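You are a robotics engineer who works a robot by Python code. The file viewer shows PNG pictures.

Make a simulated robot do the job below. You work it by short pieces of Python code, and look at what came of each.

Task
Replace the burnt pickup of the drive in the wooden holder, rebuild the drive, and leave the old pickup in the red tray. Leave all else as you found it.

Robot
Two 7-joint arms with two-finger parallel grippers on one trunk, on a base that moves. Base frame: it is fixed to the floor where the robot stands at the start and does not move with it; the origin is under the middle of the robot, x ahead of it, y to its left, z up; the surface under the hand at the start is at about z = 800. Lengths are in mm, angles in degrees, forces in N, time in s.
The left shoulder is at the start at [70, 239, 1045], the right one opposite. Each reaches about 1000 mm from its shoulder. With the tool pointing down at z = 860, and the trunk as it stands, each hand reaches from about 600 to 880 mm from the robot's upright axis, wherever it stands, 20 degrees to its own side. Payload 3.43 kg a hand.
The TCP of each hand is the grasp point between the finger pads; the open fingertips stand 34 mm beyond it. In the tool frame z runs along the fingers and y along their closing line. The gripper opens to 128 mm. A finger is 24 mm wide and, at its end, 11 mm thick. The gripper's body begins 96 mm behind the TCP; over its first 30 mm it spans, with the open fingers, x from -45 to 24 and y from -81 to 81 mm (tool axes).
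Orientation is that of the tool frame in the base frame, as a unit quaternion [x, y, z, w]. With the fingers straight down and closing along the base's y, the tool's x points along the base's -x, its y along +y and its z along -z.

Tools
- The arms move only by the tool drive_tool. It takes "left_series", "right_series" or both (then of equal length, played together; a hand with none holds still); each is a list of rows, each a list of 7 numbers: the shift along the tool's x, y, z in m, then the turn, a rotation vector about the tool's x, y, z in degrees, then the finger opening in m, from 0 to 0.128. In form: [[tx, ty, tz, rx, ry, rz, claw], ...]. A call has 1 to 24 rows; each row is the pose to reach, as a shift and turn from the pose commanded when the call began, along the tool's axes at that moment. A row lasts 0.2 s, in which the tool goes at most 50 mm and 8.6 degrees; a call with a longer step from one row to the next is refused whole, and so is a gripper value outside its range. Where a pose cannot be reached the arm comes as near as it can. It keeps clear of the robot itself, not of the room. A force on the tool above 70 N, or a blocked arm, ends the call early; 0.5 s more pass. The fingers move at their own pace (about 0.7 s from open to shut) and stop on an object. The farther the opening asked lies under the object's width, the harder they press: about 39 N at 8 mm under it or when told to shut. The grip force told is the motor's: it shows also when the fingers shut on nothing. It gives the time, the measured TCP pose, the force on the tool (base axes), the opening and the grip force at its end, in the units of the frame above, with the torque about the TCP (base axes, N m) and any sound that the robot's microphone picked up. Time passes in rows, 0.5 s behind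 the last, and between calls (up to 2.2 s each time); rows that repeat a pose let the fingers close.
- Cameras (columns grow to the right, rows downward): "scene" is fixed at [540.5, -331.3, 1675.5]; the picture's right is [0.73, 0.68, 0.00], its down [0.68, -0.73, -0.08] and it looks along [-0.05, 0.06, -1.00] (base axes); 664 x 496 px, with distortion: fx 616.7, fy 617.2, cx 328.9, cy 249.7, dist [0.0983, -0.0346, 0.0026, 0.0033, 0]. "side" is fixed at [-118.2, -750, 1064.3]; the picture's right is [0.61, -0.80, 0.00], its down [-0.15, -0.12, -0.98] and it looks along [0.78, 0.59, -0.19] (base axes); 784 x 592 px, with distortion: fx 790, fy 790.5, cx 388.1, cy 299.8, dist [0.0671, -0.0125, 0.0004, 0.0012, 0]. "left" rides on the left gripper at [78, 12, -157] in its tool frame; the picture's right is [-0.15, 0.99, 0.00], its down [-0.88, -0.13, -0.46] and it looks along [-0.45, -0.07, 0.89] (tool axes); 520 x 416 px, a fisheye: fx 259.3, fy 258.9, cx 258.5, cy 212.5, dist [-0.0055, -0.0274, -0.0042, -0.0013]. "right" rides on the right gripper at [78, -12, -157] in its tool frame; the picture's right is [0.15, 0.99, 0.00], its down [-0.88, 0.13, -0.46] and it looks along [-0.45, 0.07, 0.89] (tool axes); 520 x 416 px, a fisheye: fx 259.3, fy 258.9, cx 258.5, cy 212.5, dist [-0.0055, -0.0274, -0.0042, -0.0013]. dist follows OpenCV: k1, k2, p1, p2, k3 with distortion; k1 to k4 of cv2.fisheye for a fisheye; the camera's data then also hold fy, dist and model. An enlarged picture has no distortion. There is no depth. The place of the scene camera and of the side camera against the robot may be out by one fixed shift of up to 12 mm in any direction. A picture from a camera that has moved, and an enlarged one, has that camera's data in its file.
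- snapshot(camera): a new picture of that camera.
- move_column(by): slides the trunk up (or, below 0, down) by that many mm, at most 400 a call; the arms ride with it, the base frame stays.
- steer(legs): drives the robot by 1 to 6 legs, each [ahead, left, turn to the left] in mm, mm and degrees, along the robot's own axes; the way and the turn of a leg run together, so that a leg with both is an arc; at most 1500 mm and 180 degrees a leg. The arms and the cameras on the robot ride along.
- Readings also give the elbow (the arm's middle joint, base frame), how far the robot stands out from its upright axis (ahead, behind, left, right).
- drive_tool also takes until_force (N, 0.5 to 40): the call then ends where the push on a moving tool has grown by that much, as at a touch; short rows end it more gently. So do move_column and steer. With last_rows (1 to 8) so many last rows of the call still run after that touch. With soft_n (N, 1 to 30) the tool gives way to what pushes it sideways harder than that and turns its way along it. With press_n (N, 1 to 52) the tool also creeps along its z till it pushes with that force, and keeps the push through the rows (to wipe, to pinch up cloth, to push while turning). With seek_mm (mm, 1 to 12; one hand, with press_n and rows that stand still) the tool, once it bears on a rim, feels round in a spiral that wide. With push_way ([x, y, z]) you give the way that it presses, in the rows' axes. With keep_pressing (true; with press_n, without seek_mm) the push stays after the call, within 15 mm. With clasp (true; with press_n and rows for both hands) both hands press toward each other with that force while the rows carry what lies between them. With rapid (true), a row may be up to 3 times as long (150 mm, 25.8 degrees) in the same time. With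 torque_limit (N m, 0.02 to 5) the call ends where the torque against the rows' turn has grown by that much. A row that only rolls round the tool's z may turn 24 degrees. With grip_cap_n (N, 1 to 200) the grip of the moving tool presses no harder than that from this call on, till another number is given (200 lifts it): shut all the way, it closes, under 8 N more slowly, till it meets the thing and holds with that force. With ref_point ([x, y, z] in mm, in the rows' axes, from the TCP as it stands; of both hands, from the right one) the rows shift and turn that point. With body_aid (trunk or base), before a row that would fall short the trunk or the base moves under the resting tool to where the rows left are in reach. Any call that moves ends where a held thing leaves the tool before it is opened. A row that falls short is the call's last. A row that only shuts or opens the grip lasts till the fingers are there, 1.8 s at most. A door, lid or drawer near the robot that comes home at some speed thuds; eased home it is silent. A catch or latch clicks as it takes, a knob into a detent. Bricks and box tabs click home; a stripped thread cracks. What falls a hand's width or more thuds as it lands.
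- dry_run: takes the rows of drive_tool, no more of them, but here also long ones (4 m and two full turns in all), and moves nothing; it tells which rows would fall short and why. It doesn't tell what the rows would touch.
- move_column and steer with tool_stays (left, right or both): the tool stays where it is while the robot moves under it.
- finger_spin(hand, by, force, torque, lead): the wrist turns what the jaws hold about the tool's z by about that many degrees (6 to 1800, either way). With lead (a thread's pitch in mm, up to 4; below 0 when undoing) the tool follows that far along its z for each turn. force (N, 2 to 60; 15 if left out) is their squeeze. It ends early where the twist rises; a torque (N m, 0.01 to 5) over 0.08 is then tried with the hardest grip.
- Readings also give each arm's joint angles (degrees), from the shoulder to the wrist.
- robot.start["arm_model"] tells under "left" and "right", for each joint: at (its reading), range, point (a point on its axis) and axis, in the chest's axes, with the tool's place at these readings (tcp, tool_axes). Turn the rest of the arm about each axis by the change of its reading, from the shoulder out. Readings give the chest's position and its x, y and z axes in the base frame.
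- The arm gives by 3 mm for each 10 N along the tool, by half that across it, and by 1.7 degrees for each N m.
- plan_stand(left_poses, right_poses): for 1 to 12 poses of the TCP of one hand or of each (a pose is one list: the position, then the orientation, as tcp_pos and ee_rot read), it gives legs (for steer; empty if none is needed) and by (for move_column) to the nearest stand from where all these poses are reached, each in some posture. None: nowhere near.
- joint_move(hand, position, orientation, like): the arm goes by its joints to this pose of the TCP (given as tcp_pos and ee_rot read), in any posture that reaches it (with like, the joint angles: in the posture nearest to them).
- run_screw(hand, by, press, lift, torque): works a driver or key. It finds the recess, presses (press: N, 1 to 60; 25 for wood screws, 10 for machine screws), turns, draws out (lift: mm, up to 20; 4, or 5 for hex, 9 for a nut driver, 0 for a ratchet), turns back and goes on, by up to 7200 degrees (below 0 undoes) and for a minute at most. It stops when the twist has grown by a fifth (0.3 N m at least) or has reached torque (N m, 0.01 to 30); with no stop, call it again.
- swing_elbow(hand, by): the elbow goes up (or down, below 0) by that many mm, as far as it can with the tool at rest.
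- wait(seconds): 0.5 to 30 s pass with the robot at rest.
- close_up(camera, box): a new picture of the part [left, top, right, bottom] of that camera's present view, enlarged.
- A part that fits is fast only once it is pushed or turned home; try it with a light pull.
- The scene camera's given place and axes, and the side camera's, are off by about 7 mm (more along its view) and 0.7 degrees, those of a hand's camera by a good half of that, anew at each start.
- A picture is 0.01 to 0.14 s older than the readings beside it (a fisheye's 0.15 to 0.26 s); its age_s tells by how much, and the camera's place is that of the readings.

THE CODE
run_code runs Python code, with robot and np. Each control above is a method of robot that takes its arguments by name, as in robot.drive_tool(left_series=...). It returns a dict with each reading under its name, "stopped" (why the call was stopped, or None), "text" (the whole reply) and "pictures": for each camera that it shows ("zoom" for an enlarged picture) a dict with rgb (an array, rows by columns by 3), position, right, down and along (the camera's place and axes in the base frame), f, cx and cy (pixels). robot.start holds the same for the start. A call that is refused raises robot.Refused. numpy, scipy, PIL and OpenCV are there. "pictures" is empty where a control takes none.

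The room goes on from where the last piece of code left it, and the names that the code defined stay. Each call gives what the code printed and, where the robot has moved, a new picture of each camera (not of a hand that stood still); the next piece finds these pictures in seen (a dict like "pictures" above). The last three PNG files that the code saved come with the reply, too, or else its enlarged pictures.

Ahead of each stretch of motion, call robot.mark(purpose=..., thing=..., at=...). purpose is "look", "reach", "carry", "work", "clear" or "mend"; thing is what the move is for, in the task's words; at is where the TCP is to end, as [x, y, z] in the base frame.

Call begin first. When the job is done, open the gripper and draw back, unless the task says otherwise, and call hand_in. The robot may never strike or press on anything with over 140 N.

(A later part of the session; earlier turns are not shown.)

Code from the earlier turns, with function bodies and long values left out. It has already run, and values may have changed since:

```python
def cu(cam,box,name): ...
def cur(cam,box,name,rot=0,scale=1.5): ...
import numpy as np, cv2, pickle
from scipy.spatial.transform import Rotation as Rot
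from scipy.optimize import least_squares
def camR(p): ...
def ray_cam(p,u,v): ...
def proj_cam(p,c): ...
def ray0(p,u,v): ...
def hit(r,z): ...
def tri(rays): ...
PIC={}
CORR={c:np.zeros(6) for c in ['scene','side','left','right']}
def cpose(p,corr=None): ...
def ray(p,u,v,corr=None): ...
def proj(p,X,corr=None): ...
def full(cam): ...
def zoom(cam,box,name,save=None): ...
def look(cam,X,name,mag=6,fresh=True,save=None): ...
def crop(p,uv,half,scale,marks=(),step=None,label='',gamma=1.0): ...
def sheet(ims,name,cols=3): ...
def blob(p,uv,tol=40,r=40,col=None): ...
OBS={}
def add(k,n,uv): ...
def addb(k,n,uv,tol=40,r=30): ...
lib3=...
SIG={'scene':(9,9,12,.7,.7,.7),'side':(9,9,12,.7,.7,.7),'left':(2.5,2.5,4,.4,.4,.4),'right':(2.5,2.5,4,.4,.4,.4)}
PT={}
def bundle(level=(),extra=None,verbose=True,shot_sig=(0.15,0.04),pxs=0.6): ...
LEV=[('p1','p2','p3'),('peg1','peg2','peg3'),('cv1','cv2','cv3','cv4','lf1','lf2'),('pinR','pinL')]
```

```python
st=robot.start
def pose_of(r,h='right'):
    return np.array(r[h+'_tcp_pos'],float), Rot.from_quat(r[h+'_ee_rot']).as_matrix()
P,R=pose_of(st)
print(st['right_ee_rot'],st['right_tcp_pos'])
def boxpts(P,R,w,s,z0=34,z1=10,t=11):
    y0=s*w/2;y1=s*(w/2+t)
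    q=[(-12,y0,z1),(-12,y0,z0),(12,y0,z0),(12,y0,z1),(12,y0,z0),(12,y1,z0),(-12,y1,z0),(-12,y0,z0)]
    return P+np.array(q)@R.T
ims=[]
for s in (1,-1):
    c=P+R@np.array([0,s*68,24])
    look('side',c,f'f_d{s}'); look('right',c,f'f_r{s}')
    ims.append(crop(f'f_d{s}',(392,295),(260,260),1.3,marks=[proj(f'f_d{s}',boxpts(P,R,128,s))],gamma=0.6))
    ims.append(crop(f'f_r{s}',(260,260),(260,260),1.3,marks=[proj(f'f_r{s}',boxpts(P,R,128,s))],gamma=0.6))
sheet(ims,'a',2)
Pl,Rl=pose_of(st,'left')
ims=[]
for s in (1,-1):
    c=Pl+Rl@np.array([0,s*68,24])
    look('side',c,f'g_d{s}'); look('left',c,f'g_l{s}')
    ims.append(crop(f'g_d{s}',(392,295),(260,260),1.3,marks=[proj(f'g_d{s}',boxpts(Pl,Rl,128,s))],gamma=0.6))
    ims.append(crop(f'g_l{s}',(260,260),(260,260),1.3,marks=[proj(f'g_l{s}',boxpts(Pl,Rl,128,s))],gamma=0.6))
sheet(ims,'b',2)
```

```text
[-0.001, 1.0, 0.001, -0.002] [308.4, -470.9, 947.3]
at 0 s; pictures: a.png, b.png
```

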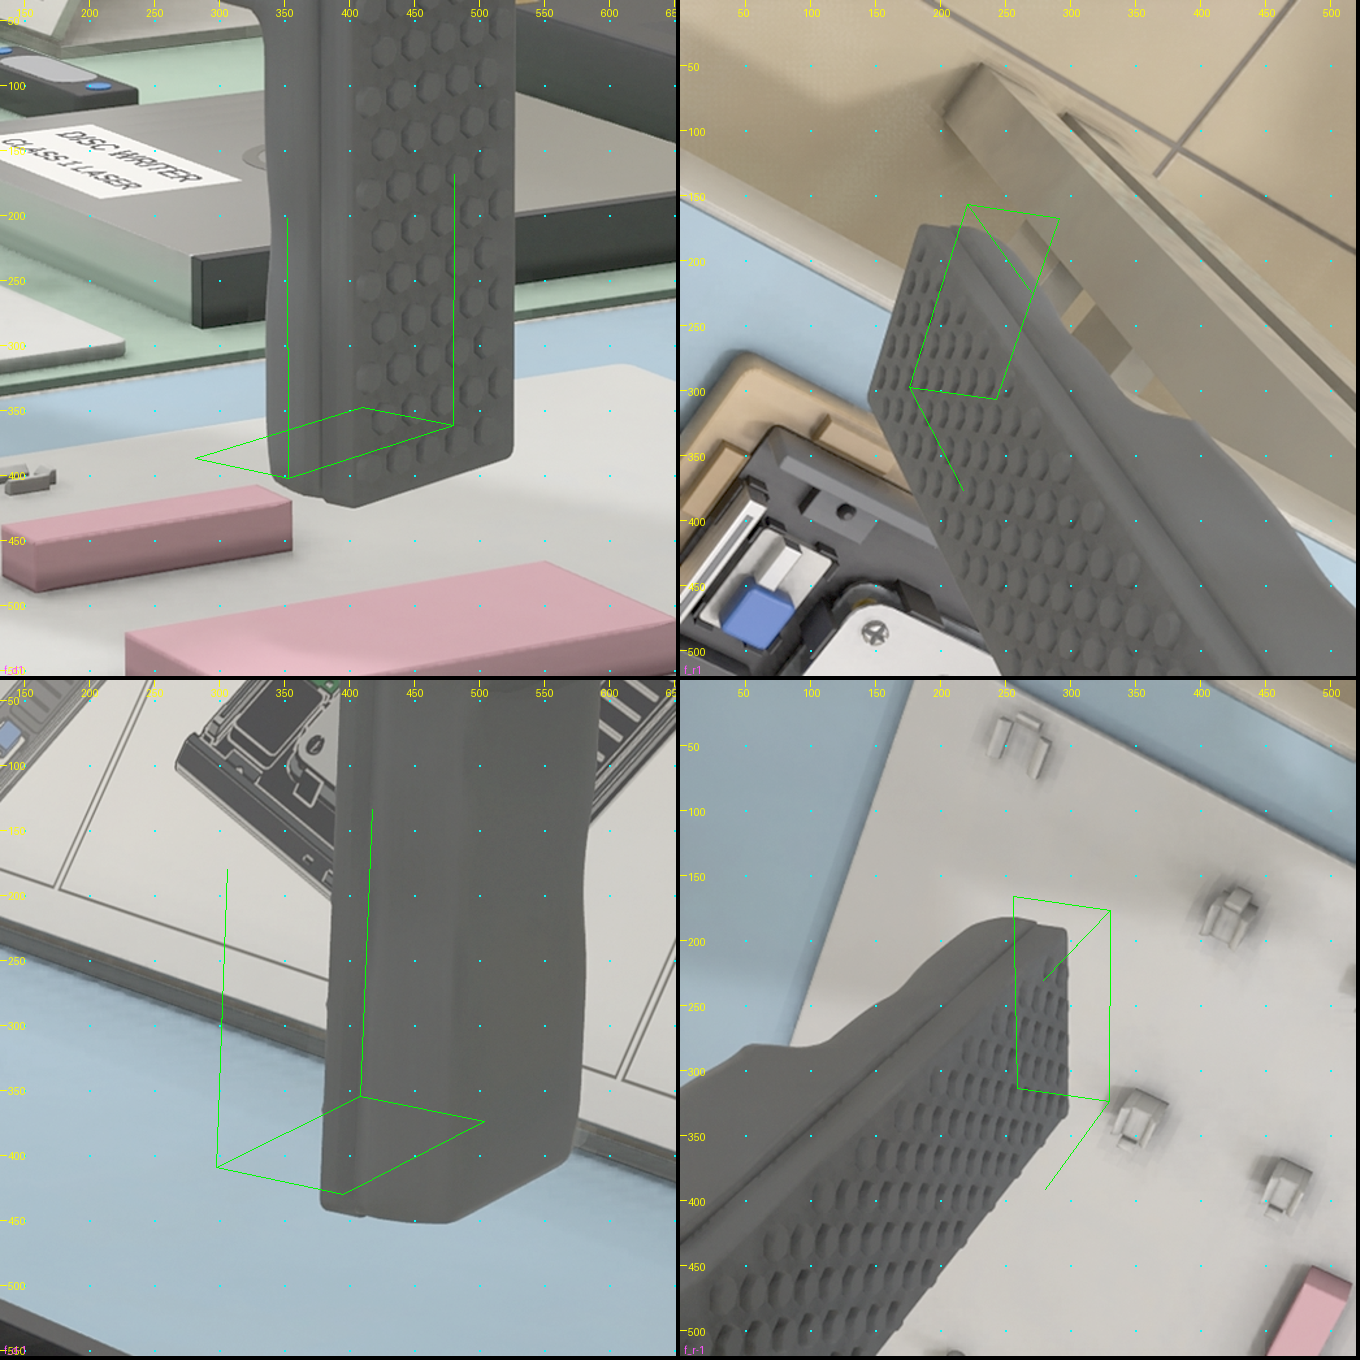

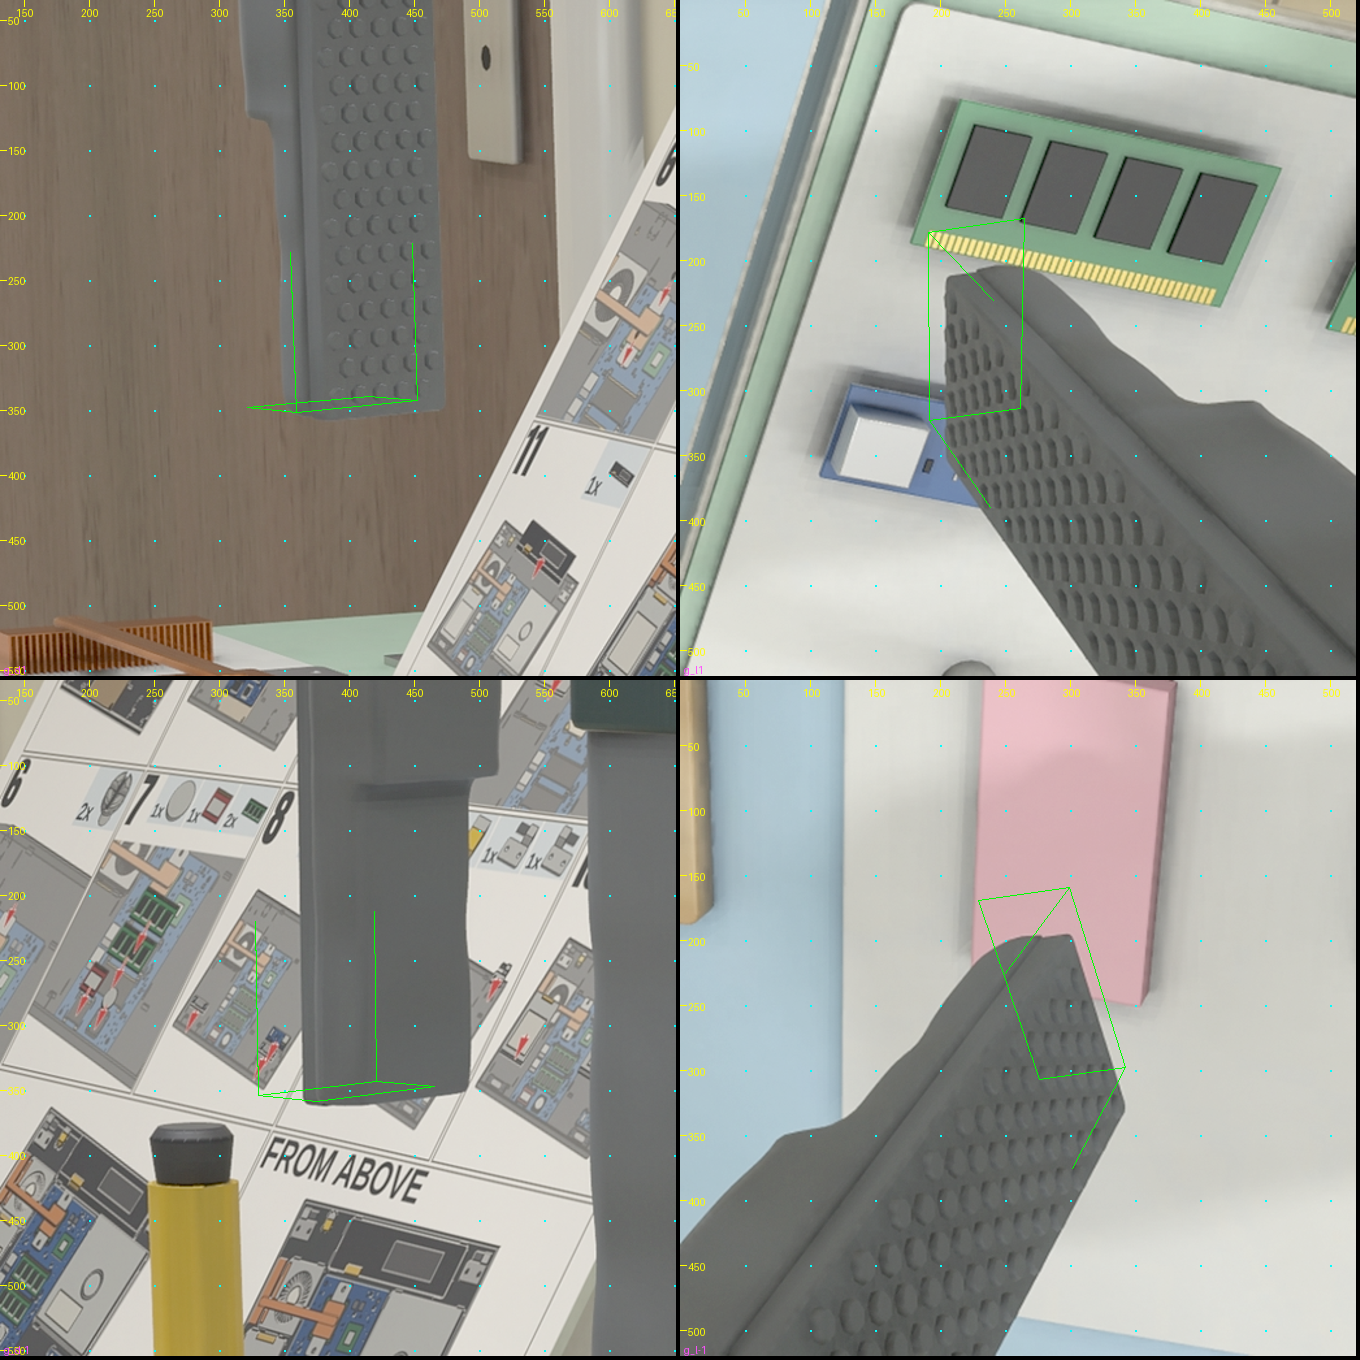

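```python
KNOWN=[]  # (picture, uv, world point, sigma px)
def kn(n,uv,P,R,q,s=2.): KNOWN.append((n,np.array(uv,float),P+R@np.array(q,float),s))
kn('f_d1',(403,425),P,R,(12,64,34),3);kn('f_d1',(527,388),P,R,(-12,64,34),3);kn('f_d-1',(377,443),P,R,(12,-64,34),3)
kn('f_r1',(184,171),P,R,(12,64,34));kn('f_r1',(143,306),P,R,(-12,64,34));kn('f_r-1',(297,190),P,R,(12,-64,34));kn('f_r-1',(298,333),P,R,(-12,-64,34))
kn('g_l1',(204,211),Pl,Rl,(12,64,34));kn('g_l1',(206,353),Pl,Rl,(-12,64,34));kn('g_l-1',(301,194),Pl,Rl,(12,-64,34));kn('g_l-1',(343,331),Pl,Rl,(-12,-64,34))
kn('g_d1',(378,357),Pl,Rl,(12,64,34),3);kn('g_d1',(474,349),Pl,Rl,(-12,64,34),3);kn('g_d-1',(364,357),Pl,Rl,(12,-64,34),3)
def extra(c,X):
    return np.concatenate([(proj(n,W,c)-uv)/s for n,uv,W,s in KNOWN])
bundle(LEV,extra)
for n,uv,W,s in KNOWN: print(n,proj(n,W)-uv)
```

```text
scene [ 2.03 -4.51  4.79 -1.23  0.37  0.62] +- [3.23 4.94 0.88 0.33 0.21 0.07]
side [-0.34  1.55 10.89 -0.18  0.26 -0.06] +- [0.68 0.74 1.02 0.07 0.06 0.06]
left [ 0.26 -3.34  2.14  0.21 -0.58  0.02] +- [0.64 0.73 0.5  0.19 0.16 0.08]
right [ 4.73 -2.   -0.06 -0.19  0.56 -0.28] +- [0.66 0.64 0.4  0.16 0.15 0.07]
left [ 436.3  -83.6 1155.2] [-0.01 -0.01 -0.05  0.   -0.01 -0.01]
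right [ 231.1 -482.6 1103.5] [ 0.02  0.02  0.03 -0.01  0.01 -0.  ]
spin [ 436.03 -337.2   823.3 ] +- [0.43 0.34 0.33] s0a:0.0 d0a:0.3 l0a:0.3 r0a:0.5
pinR [ 433.14 -409.14  808.44] +- [0.45 0.32 0.35] s0a:0.1 d0a:0.1 r0d:0.2
pinL [ 480.32 -280.26  808.43] +- [0.45 0.35 0.37] s0a:0.1 l0a:0.2
p1 [ 442.05 -564.06  812.77] +- [0.51 0.42 0.35] s0c:0.3 d0d:0.2 r0c:0.2
p2 [ 432.45 -590.23  812.79] +- [0.52 0.45 0.35] s0c:0.3 d0d:0.1 r0c:0.4
p3 [ 422.88 -616.37  812.83] +- [0.55 0.48 0.35] s0c:0.1 d0d:0.1
peg1 [ 455.69 -208.78  812.82] +- [0.43 0.32 0.34] s0f:0.3 d0f:0.1 l0c:0.3
peg2 [ 465.91 -180.78  812.79] +- [0.44 0.32 0.34] s0f:0.4 d0f:0.3 l0c:0.8
peg3 [ 476.18 -152.77  812.8 ] +- [0.44 0.33 0.35] s0f:0.5 d0f:0.3 l0c:0.7
cv1 [ 470.47 -524.52  810.68] +- [0.52 0.4  0.37] s0d:0.6 d0c:0.8 r0c:0.9
cv2 [ 483.46 -489.2   810.51] +- [0.51 0.38 0.38] s0d:0.3 d0c:0.3 r0c:0.5
cv3 [ 548.22 -513.19  810.5 ] +- [0.58 0.45 0.41] s0d:0.5 d0c:0.5
cv4 [ 535.27 -548.54  810.57] +- [0.58 0.47 0.4 ] s0d:0.5 d0c:0.3
lf1 [ 499.39 -220.46  810.63] +- [0.45 0.33 0.38] s0f:1.1 d0f:0.9 l0c:0.2
lf2 [ 511.47 -186.84  810.5 ] +- [0.46 0.34 0.38] s0f:0.2 d0f:0.9 l0c:1.9
rms px 0.38414171566351474
f_d1 [-0.25  1.93]
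f_d1 [ 3.77 -3.44]
f_d-1 [-1.23 -1.02]
f_r1 [ 1.37 -2.08]
f_r1 [-1.07  2.01]
f_r-1 [-0.01 -2.01]
f_r-1 [-0.49  1.47]
g_l1 [-0.63 -1.27]
g_l1 [-1.95  3.04]
g_l-1 [ 0.52 -1.62]
g_l-1 [2.46 0.24]
g_d1 [1.62 0.2 ]
g_d1 [-0.66 -1.39]
g_d-1 [-5.98  3.28]
at 0 s; pictures: none, as the robot has not moved
```

```python
zoom('scene',[70,400,180.7,483],'s0h'); zoom('side',[653.3,430,784,528.5],'d0g'); zoom('side',[653.3,320,784,418.5],'d0h')
sheet([crop('s0h',(300,250),(180,150),2.2,step=20),crop('d0g',(660,295),(124,295),1.6,step=20),crop('d0h',(700,130),(84,130),3,step=20)],'a',3)
L=[('s0a',(147,158)),('s0a',(339,57)),('s0a',(498,364)),('d0a',(276,345)),('d0a',(97,250)),('d0a',(517,165)),('l0a',(184,204)),('l0a',(320,233)),('l0a',(341,428)),('r0a',(145,192))]
sheet([crop(n,uv,25,6) for n,uv in L],'b',5)
```

```text
at 0 s; pictures: b.png
```

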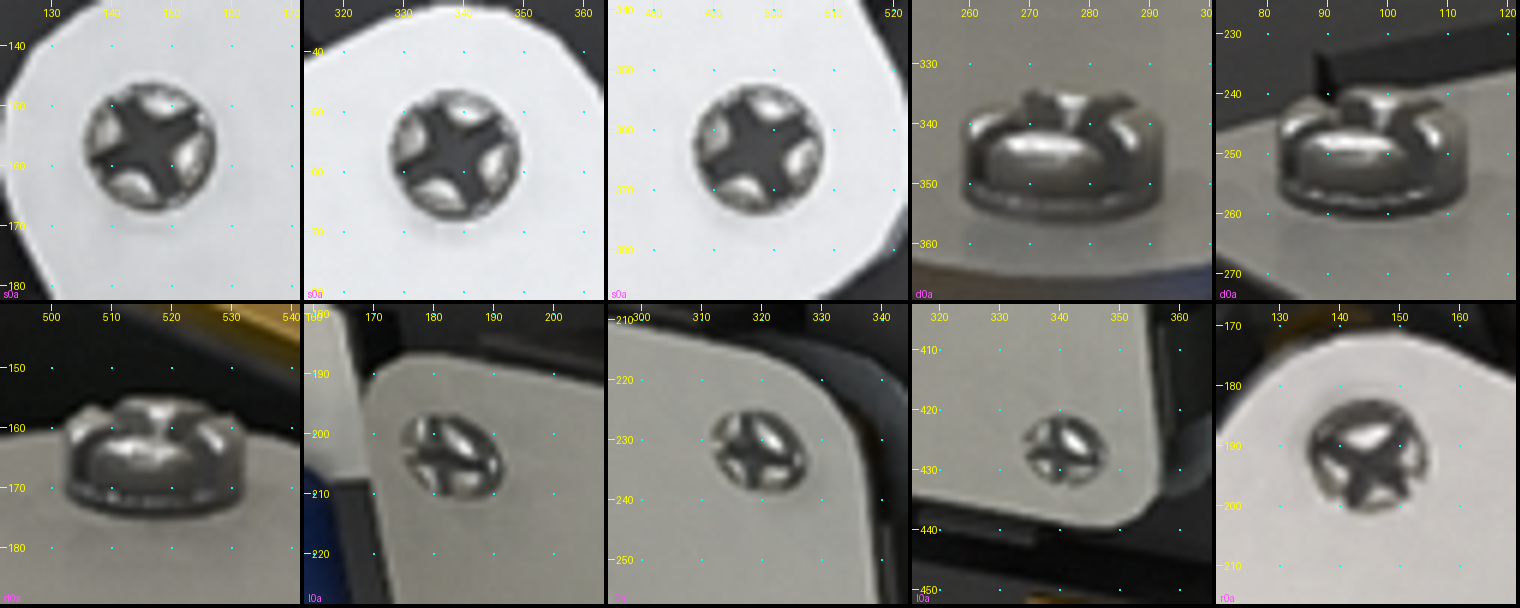

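```python
add('sA','s0a',(146.5,157));add('sB','s0a',(338.6,57.3));add('sC','s0a',(497.5,363.3))
add('sA','d0a',(275.5,345.8));add('sB','d0a',(97.3,250.3));add('sC','d0a',(517.1,165.3))
add('sA','l0a',(183.2,204));add('sB','l0a',(319.6,232));add('sC','l0a',(341,427));add('sA','r0a',(144.7,191.8))
for k in ['sA','sB','sC']:
    PT[k],e=tri([ray(n,*uv) for n,uv in OBS[k].items()]);print(k,PT[k],np.array(e))
d=PT['sC']-PT['sB'];print(np.degrees(np.arctan2(d[1],d[0])),np.linalg.norm(d))
d=PT['sB']-PT['sA'];print(np.degrees(np.arctan2(d[1],d[0]))-90,np.linalg.norm(d))
d=PT['pinL']-PT['pinR'];print(np.degrees(np.arctan2(d[1],d[0]))-90,np.linalg.norm(d))
crop('s0h',(300,250),(180,150),2.5,step=20).save('a1.png')
sheet([crop('d0g',(660,295),(124,295),1.6,step=20),crop('d0h',(700,130),(84,130),3,step=20)],'a2',2)
```

```text
sA [ 414.4  -355.81  820.51] [0.06 0.13 0.06 0.14]
sB [ 431.52 -309.04  820.57] [0.03 0.06 0.07]
sC [ 506.15 -336.52  820.38] [0.1  0.06 0.06]
-20.212729404607078 79.52676797305853
-20.109994737688567 49.80395307816225
-20.1103579093285 137.23969511205866
at 0 s; pictures: a1.png, a2.png
```

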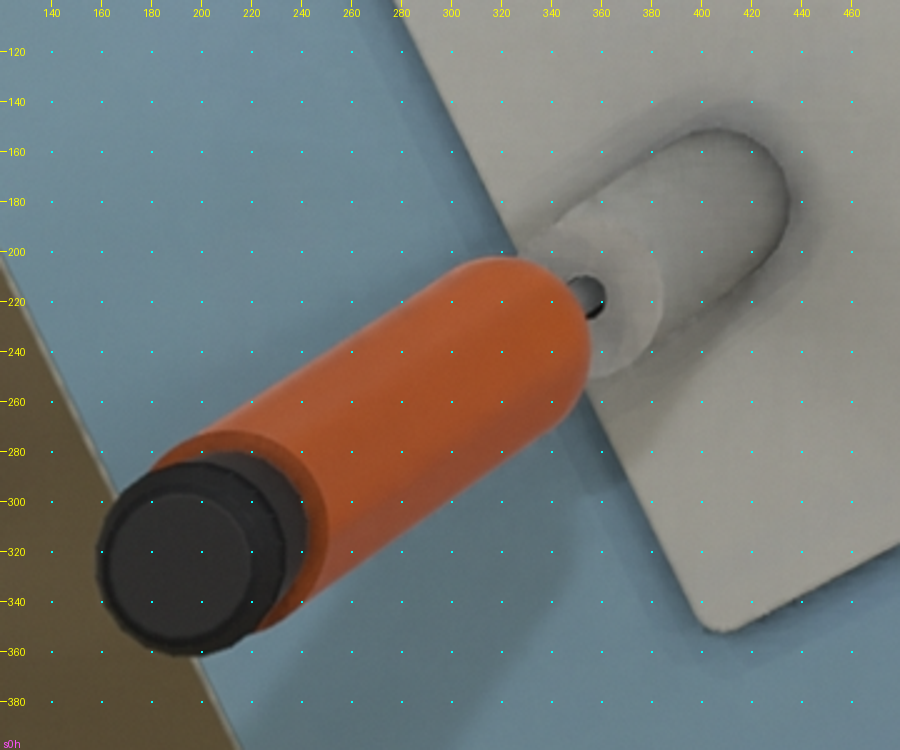

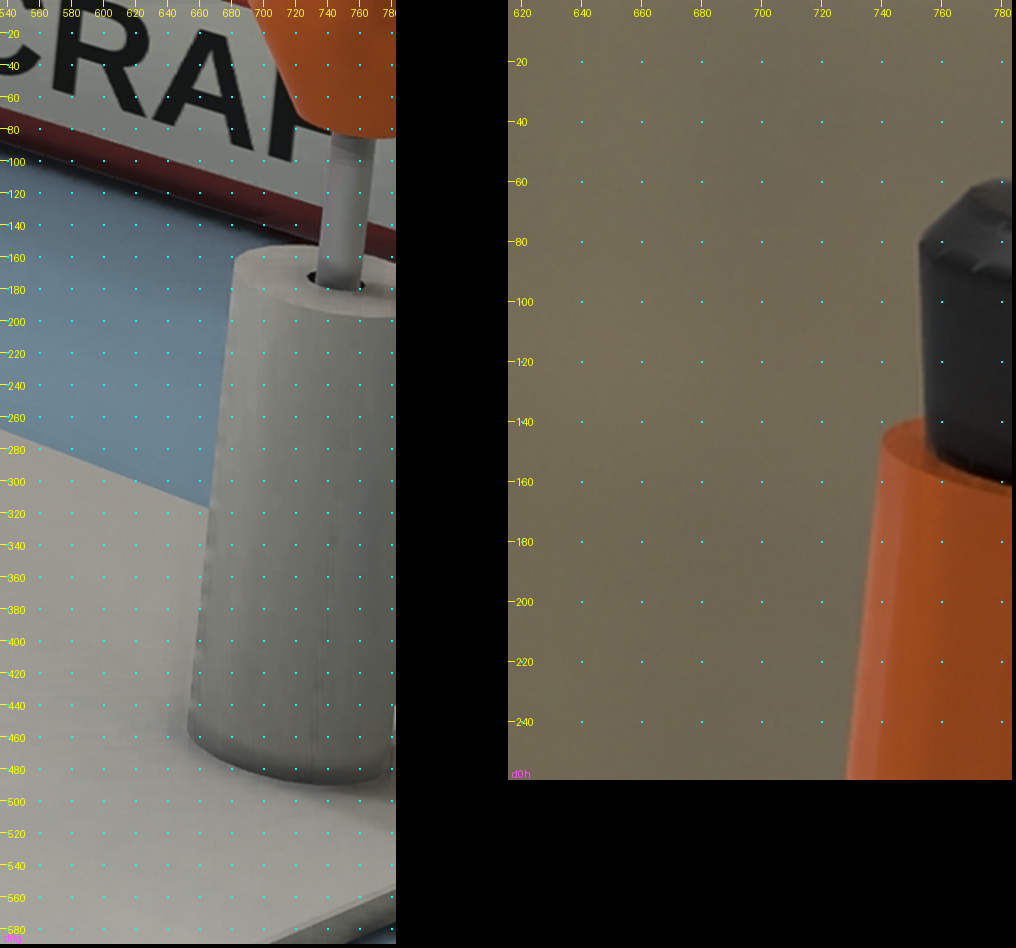

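```python
add('hole','s0h',(353,218));add('hole','d0g',(745.3,174.8))
PT['hole'],e=tri([ray(n,*uv) for n,uv in OBS['hole'].items()]);print(PT['hole'],e)
for z in (905,910,915,920): print(z,hit(ray('s0h',191,325.5),z), hit(ray('s0h',209,312.5),z-10))
h=PT['hole']
for z in range(800,925,5): print(z,proj('d0g',[h[0],h[1],z]),proj('d0h',[h[0],h[1],z]),proj('s0h',[h[0],h[1],z]))
YAW=-20.13
cu_,su_=np.cos(np.radians(YAW)),np.sin(np.radians(YAW))
U=np.array([cu_,su_,0]);V=np.array([-su_,cu_,0]);Z=np.array([0,0,1.])
ORG=np.array([*PT['spin'][:2],0.])
def W(u,v,z): return ORG+u*U+v*V+z*Z
def uvz(X): X=np.array(X,float)-ORG; return np.stack([X@U,X@V,X@Z],-1)
for k in PT: print(k,uvz(PT[k]))
def Rdown(yaw): return Rot.from_euler('z',yaw,degrees=True).as_matrix()@np.diag([-1.,1,-1])
def quat(R): return [float(x) for x in Rot.from_matrix(R).as_quat()]
def row(P0,R0,P1,R1,w):
    return [*(R0.T@(np.array(P1)-P0)/1000),*np.degrees(Rot.from_matrix(R0.T@R1).as_rotvec()),w/1000]
def dry(poses,hand='right',cur=None):
    P0,R0=cur or pose_of(st,hand)
    r=robot.dry_run(**{hand+'_series':[[float(x) for x in row(P0,R0,p,R,50)] for p,R in poses]})
    print(r['text'])
Rw=Rdown(YAW)
dry([([h[0],h[1],990],Rw),([h[0],h[1],890],Rw),([h[0],h[1],960],Rw),(W(-14,-25,930),Rw),(W(-14,-25,850),Rw),(W(-14,25,850),Rw),(W(66,25,845),Rw),(W(40,0,845),Rw),(W(0,-150,845),Rw),(W(-10,-240,845),Rw),(W(80,-270,845),Rw),([630,-600,850],Rw)])
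```

```text
[ 479.78 -641.84  839.74] [0.06875439909612618, 0.06875439909621299]
905 [ 475.02 -654.24  905.  ] [ 475.1 -654.2  895. ]
910 [ 475.44 -652.1   910.  ] [ 475.51 -652.09  900.  ]
915 [ 475.85 -649.96  915.  ] [ 475.92 -649.97  905.  ]
920 [ 476.27 -647.82  920.  ] [ 476.33 -647.86  910.  ]
800 [713.5  486.34] [ 708.83 1140.35] [407.72 176.35]
805 [717.53 447.6 ] [ 712.87 1101.55] [401.14 181.34]
810 [721.58 408.73] [ 716.92 1062.61] [394.48 186.39]
815 [725.63 369.73] [ 720.98 1023.54] [387.74 191.5 ]
820 [729.71 330.59] [725.06 984.33] [380.91 196.67]
825 [733.79 291.31] [729.16 944.99] [374.01 201.9 ]
830 [737.89 251.89] [733.26 905.51] [367.02 207.2 ]
835 [742.01 212.34] [737.39 865.89] [359.95 212.56]
840 [746.14 172.65] [741.52 826.13] [352.79 217.98]
845 [750.28 132.82] [745.67 786.24] [345.55 223.47]
850 [754.44  92.85] [749.84 746.2 ] [338.21 229.03]
855 [758.61  52.75] [754.02 706.03] [330.79 234.66]
860 [762.8   12.49] [758.21 665.71] [323.27 240.36]
865 [767.  -27.9] [762.42 625.25] [315.65 246.14]
870 [771.22 -68.43] [766.65 584.64] [307.94 251.98]
875 [ 775.45 -109.11] [770.89 543.9 ] [300.13 257.9 ]
880 [ 779.7  -149.94] [775.14 503.01] [292.22 263.9 ]
885 [ 783.96 -190.9 ] [779.41 461.97] [284.21 269.97]
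890 [ 788.24 -232.02] [783.69 420.79] [276.09 276.12]
895 [ 792.53 -273.28] [787.99 379.46] [267.87 282.36]
900 [ 796.84 -314.69] [792.31 337.98] [259.54 288.67]
905 [ 801.16 -356.24] [796.64 296.35] [251.09 295.07]
910 [ 805.5  -397.95] [800.99 254.58] [242.54 301.56]
915 [ 809.86 -439.8 ] [805.35 212.65] [233.87 308.13]
920 [ 814.23 -481.81] [809.73 170.58] [225.08 314.79]
spin [  0.    0.  823.3]
pinR [ 22.04 -68.54 808.44]
pinL [ 21.99  68.7  808.43]
p1 [  83.72 -210.93  812.77]
p2 [  83.71 -238.81  812.79]
p3 [  83.72 -266.64  812.83]
peg1 [-25.74 127.34 812.82]
peg2 [-25.78 157.15 812.79]
peg3 [-25.78 186.98 812.8 ]
cv1 [  96.8  -164.03  810.68]
cv2 [  96.84 -126.4   810.51]
cv3 [ 165.9  -126.63  810.5 ]
cv4 [ 165.91 -164.28  810.57]
lf1 [ 19.31 131.41 810.63]
lf2 [ 19.09 167.14 810.5 ]
sA [-13.91 -24.92 820.51]
sB [-13.93  24.88 820.57]
sC [ 65.6   24.77 820.38]
hole [ 145.92 -270.98  839.74]
every row is in reach
at 0 s; pictures: scene, side
```

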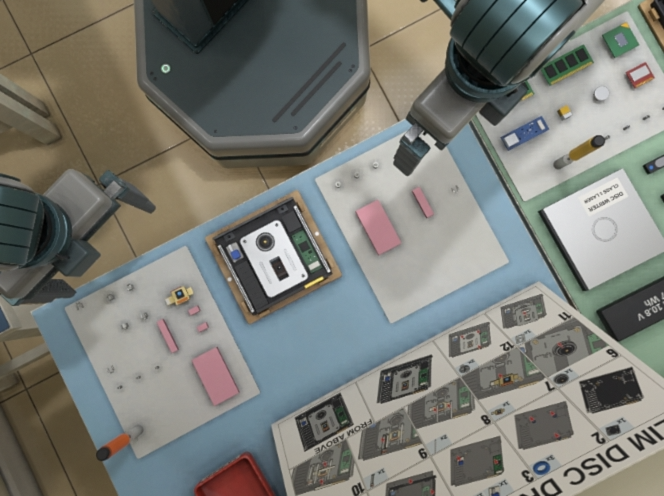

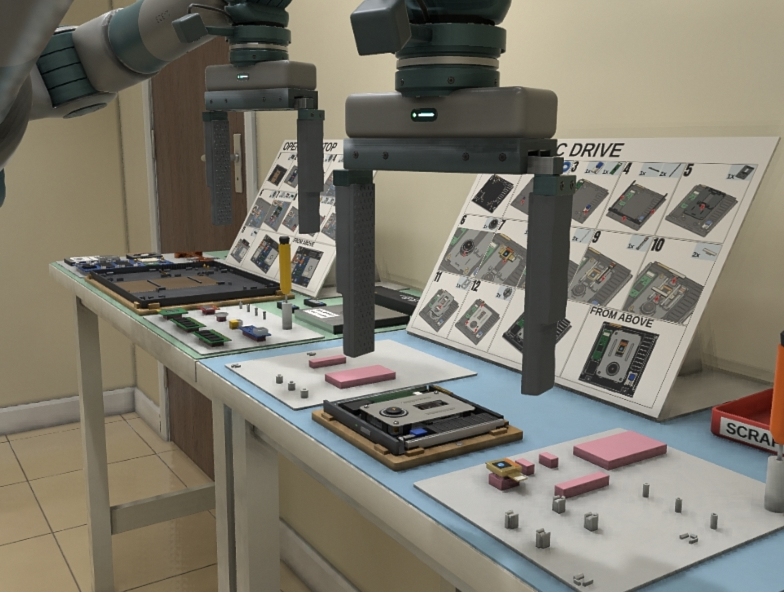

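```python
lib4=r'''
STATE={'r':robot.start}
LOG=[]
def cur(hand='right'):
    return pose_of(STATE['r'],hand)
def note(r,hand='right',show=True):
    STATE['r']=r; P,R=pose_of(r,hand)
    e=np.degrees(Rot.from_matrix(R@Rdown(YAW).T).as_rotvec())
    LOG.append((r['clock'],P,R,r[hand+'_grip_width']))
    if show:
        extra_=[l for l in r['text'].split('\n') if not any(l.startswith(k) for k in ('left_','right_','clock','trunk travel','robot x','stands out','chest','at '))]
        print('t%.1f'%r['clock'],'P',P,'uvz',uvz(P),'rot(u,v,z)',np.array([e@U,e@V,e[2]]),'w',r[hand+'_grip_width'],'gf',r[hand+'_grip_force'],'F',r[hand+'_ft_force'],'T',r[hand+'_torque'],'| stop:',r['stopped'],extra_)
    return r
def path_rows(P0,R0,w0,wps,vmax=40.,acc=14.,blend=25.,vend=None):
    pts=[np.r_[P0,0,0,0,w0]]
    for p,R,w in wps:
        rv=pts[-1][3:6] if R is None else np.degrees(Rot.from_matrix(R0.T@R).as_rotvec())
        pts.append(np.r_[p,rv,pts[-1][6] if w is None else w])
    pts=np.array(pts); sc=np.array([1,1,1,5.6,5.6,5.6,0.0])
    def ln(d): return max(np.linalg.norm(d[:3]),np.linalg.norm(d[3:6])*5.6,abs(d[6])*0.5,1e-6)
    dense=[pts[0]]
    for i in range(1,len(pts)-1):
        a,b,c=pts[i-1],pts[i],pts[i+1]; l1,l2=ln(b-a),ln(c-b)
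        bl=blend[i-1] if isinstance(blend,(list,tuple)) else blend
        r1=min(bl,l1*(0.5 if i>1 else 0.8)); r2=min(bl,l2*(0.5 if i<len(pts)-2 else 0.8))
        s=b+(a-b)*r1/l1; e=b+(c-b)*r2/l2
        for t in np.linspace(0,1,12): dense.append((1-t)**2*s+2*t*(1-t)*b+t*t*e)
    dense.append(pts[-1]); dense=np.array(dense)
    s=np.r_[0,np.cumsum([ln(d) for d in np.diff(dense,axis=0)])]; L=s[-1]
    for n in range(1,25):
        k=np.arange(1,n+1); v=np.minimum(np.minimum(acc*(k-.4),(vend or acc*.5)+acc*(n-k)),vmax)
        if v.sum()>=L: break
    v=v*L/v.sum(); ss=np.cumsum(v)
    q=np.array([np.interp(ss,s,dense[:,j]) for j in range(7)]).T
    return [[float(x) for x in np.r_[R0.T@(a[:3]-P0)/1000,a[3:6],a[6]/1000]] for a in q]
WCMD={'right':128.,'left':128.}
def go(wps,hand='right',vmax=40.,acc=14.,blend=25.,hold=0,vend=None,show=True,**kw):
    P0,R0=cur(hand)
    rows=path_rows(P0,R0,WCMD[hand],wps,vmax,acc,blend,vend)
    rows+= [rows[-1]]*hold
    r=robot.drive_tool(**{hand+'_series':rows},**kw)
    WCMD[hand]=rows[-1][6]*1000
    return note(r,hand,show)
def grip(w,hand='right',n=1,**kw):
    r=robot.drive_tool(**{hand+'_series':[[0,0,0,0,0,0,w/1000]]*n},**kw); WCMD[hand]=w
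    return note(r,hand)
def mark(purpose,thing,at): robot.mark(purpose=purpose,thing=thing,at=[round(float(x),1) for x in at])
'''
open('lib4.py','w').write(lib4); exec(lib4)
tgt=np.array([478.,-642.5,982.])
mark('reach','screwdriver',[478,-642.5,899])
r=go([([385,-545,985],Rdown(-10),90),(tgt,Rw,45)],blend=60)
print(r['text'])
```

```text
t3.6 P [ 475.7 -641.7  985. ] uvz [ 142.04 -272.25  985.  ] rot(u,v,z) [-0.07 -0.25 -0.15] w 45.4 gf 0.2 F [-0.3, 0.2, 0.5] T [-0.01, 0.0, -0.01] | stop: None ["right joints allow a turn about the tool's z of: [360.0, -10.0]"]
clock: 3.6
left_tcp_pos: [514.5, -94.8, 997.2]
left_ee_rot: [0.0, 1.0, 0.001, -0.002]
left_ft_force: [-0.1, -0.4, -0.2]
left_torque: [-0.01, 0.03, 0.01]
left_grip_width: 128.0
left_grip_force: 0.0
left_joint angles: [102.5, 3.5, -75.7, 91.9, -76.7, 104.2, -88.4]
left_elbow: [488.5, 233.7, 1147.8]
right_tcp_pos: [475.7, -641.7, 985.0]
right_ee_rot: [0.176, 0.984, -0.001, 0.002]
right_ft_force: [-0.3, 0.2, 0.5]
right_torque: [-0.01, 0.0, -0.01]
right_grip_width: 45.4
right_grip_force: 0.2
right_joint angles: [-8.7, 117.4, 4.2, 89.6, -63.1, 84.9, -158.1]
right_elbow: [132.2, -620.8, 1236.2]
right joints allow a turn about the tool's z of: [360.0, -10.0]
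trunk travel left (down, up): [-525.0, 415.0]
robot x, y, heading: [-3.1, 3.3, 0.0]
stands out: [582.0, 299.0, 307.0, 715.0]
chest position: [3.0, -2.7, 1043.9]
chest axes: [[1.0, 0.0, -0.0034], [0.0, 1.0, 0.0024], [0.0034, -0.0024, 1.0]]
at 4 s; pictures: scene, right, side
```

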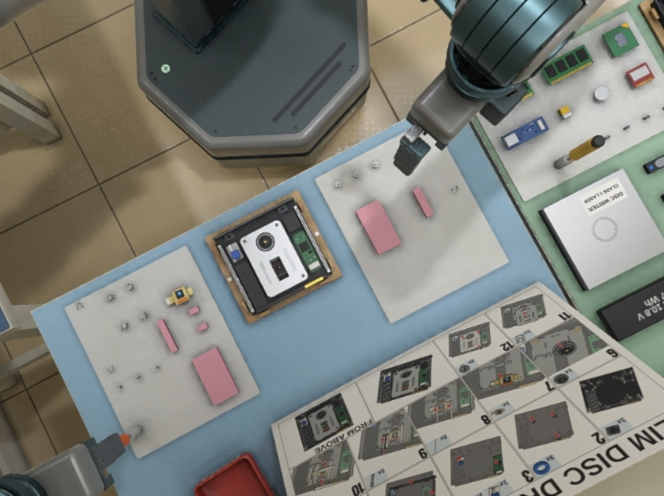

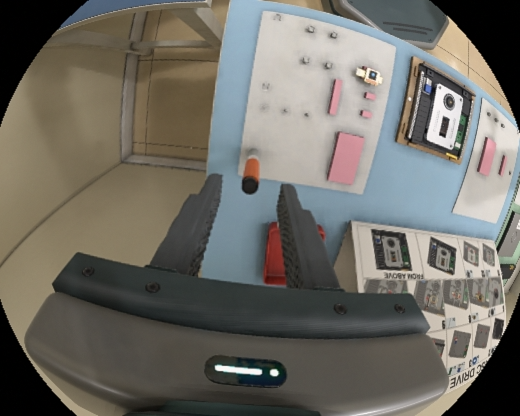

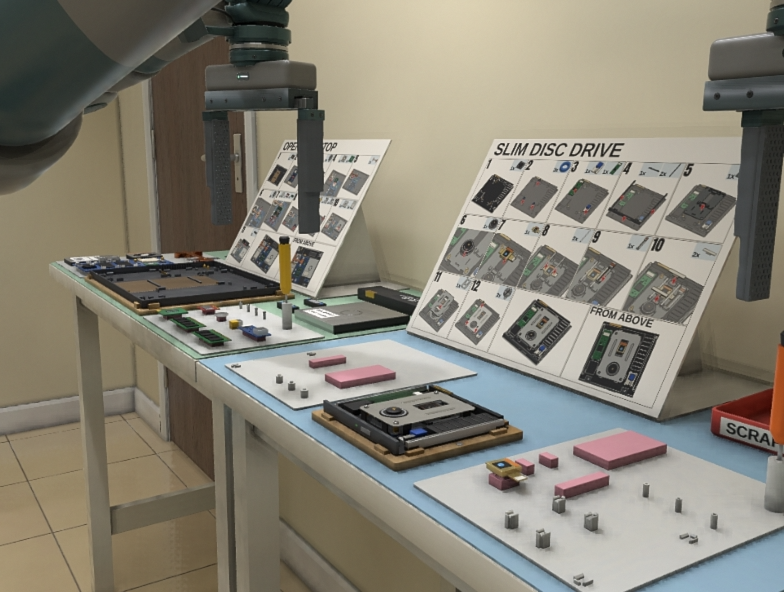

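```python
P,R=cur()
f=full('right'); print(f['position'], R.T@(f['position']-P), R.T@camR(f))
f0=st['pictures']['right']; P0,R0=pose_of(st); print(R0.T@(f0['position']-P0), R0.T@camR(f0))
look('right',[479,-642,900],'r1a',fresh=False); look('right',PT['p2'],'r1b',fresh=False); look('right',PT['spin'],'r1c',fresh=False,mag=6);look('right',PT['cv1'],'r1d',fresh=False,mag=5)
sheet([crop('r1a',(260,260),260,1.8,step=20,marks=[proj('r1a',PT['hole']),proj('r1a',boxpts(P,R,45.4,1)),proj('r1a',boxpts(P,R,45.4,-1))]),crop('r1b',(260,260),260,1.8,step=20,marks=[proj('r1b',PT[k]) for k in ['p1','p2','p3']])],'a',2)
sheet([crop('r1c',(260,260),260,1.8,step=20,marks=[proj('r1c',PT[k]) for k in ['spin','sA','sB','sC','pinR','pinL']]),crop('r1d',(260,260),260,1.8,step=20,marks=[proj('r1d',PT[k]) for k in ['cv1','cv2','cv3','cv4']])],'b',2)
look('side',P+R@[0,22,34],'d1a');look('scene',P+R@[0,22,34],'s1a')
sheet([crop('d1a',(520,295),(260,260),1.5,marks=[proj('d1a',boxpts(P,R,45.4,1))],gamma=.6),crop('s1a',(332,249),(260,249),1.5,marks=[proj('s1a',boxpts(P,R,45.4,1))],gamma=.6)],'c',2)
```

```text
[ 397.7 -625.2 1140.8] [  78.21  -11.76 -156.12] [[ 0.14 -0.88 -0.45]
 [ 0.99  0.13  0.07]
 [ 0.   -0.46  0.89]]
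[  77.95  -11.23 -155.91] [[ 0.15 -0.88 -0.45]
 [ 0.99  0.13  0.06]
 [ 0.   -0.46  0.89]]
at 4 s; pictures: a.png, b.png, c.png
```

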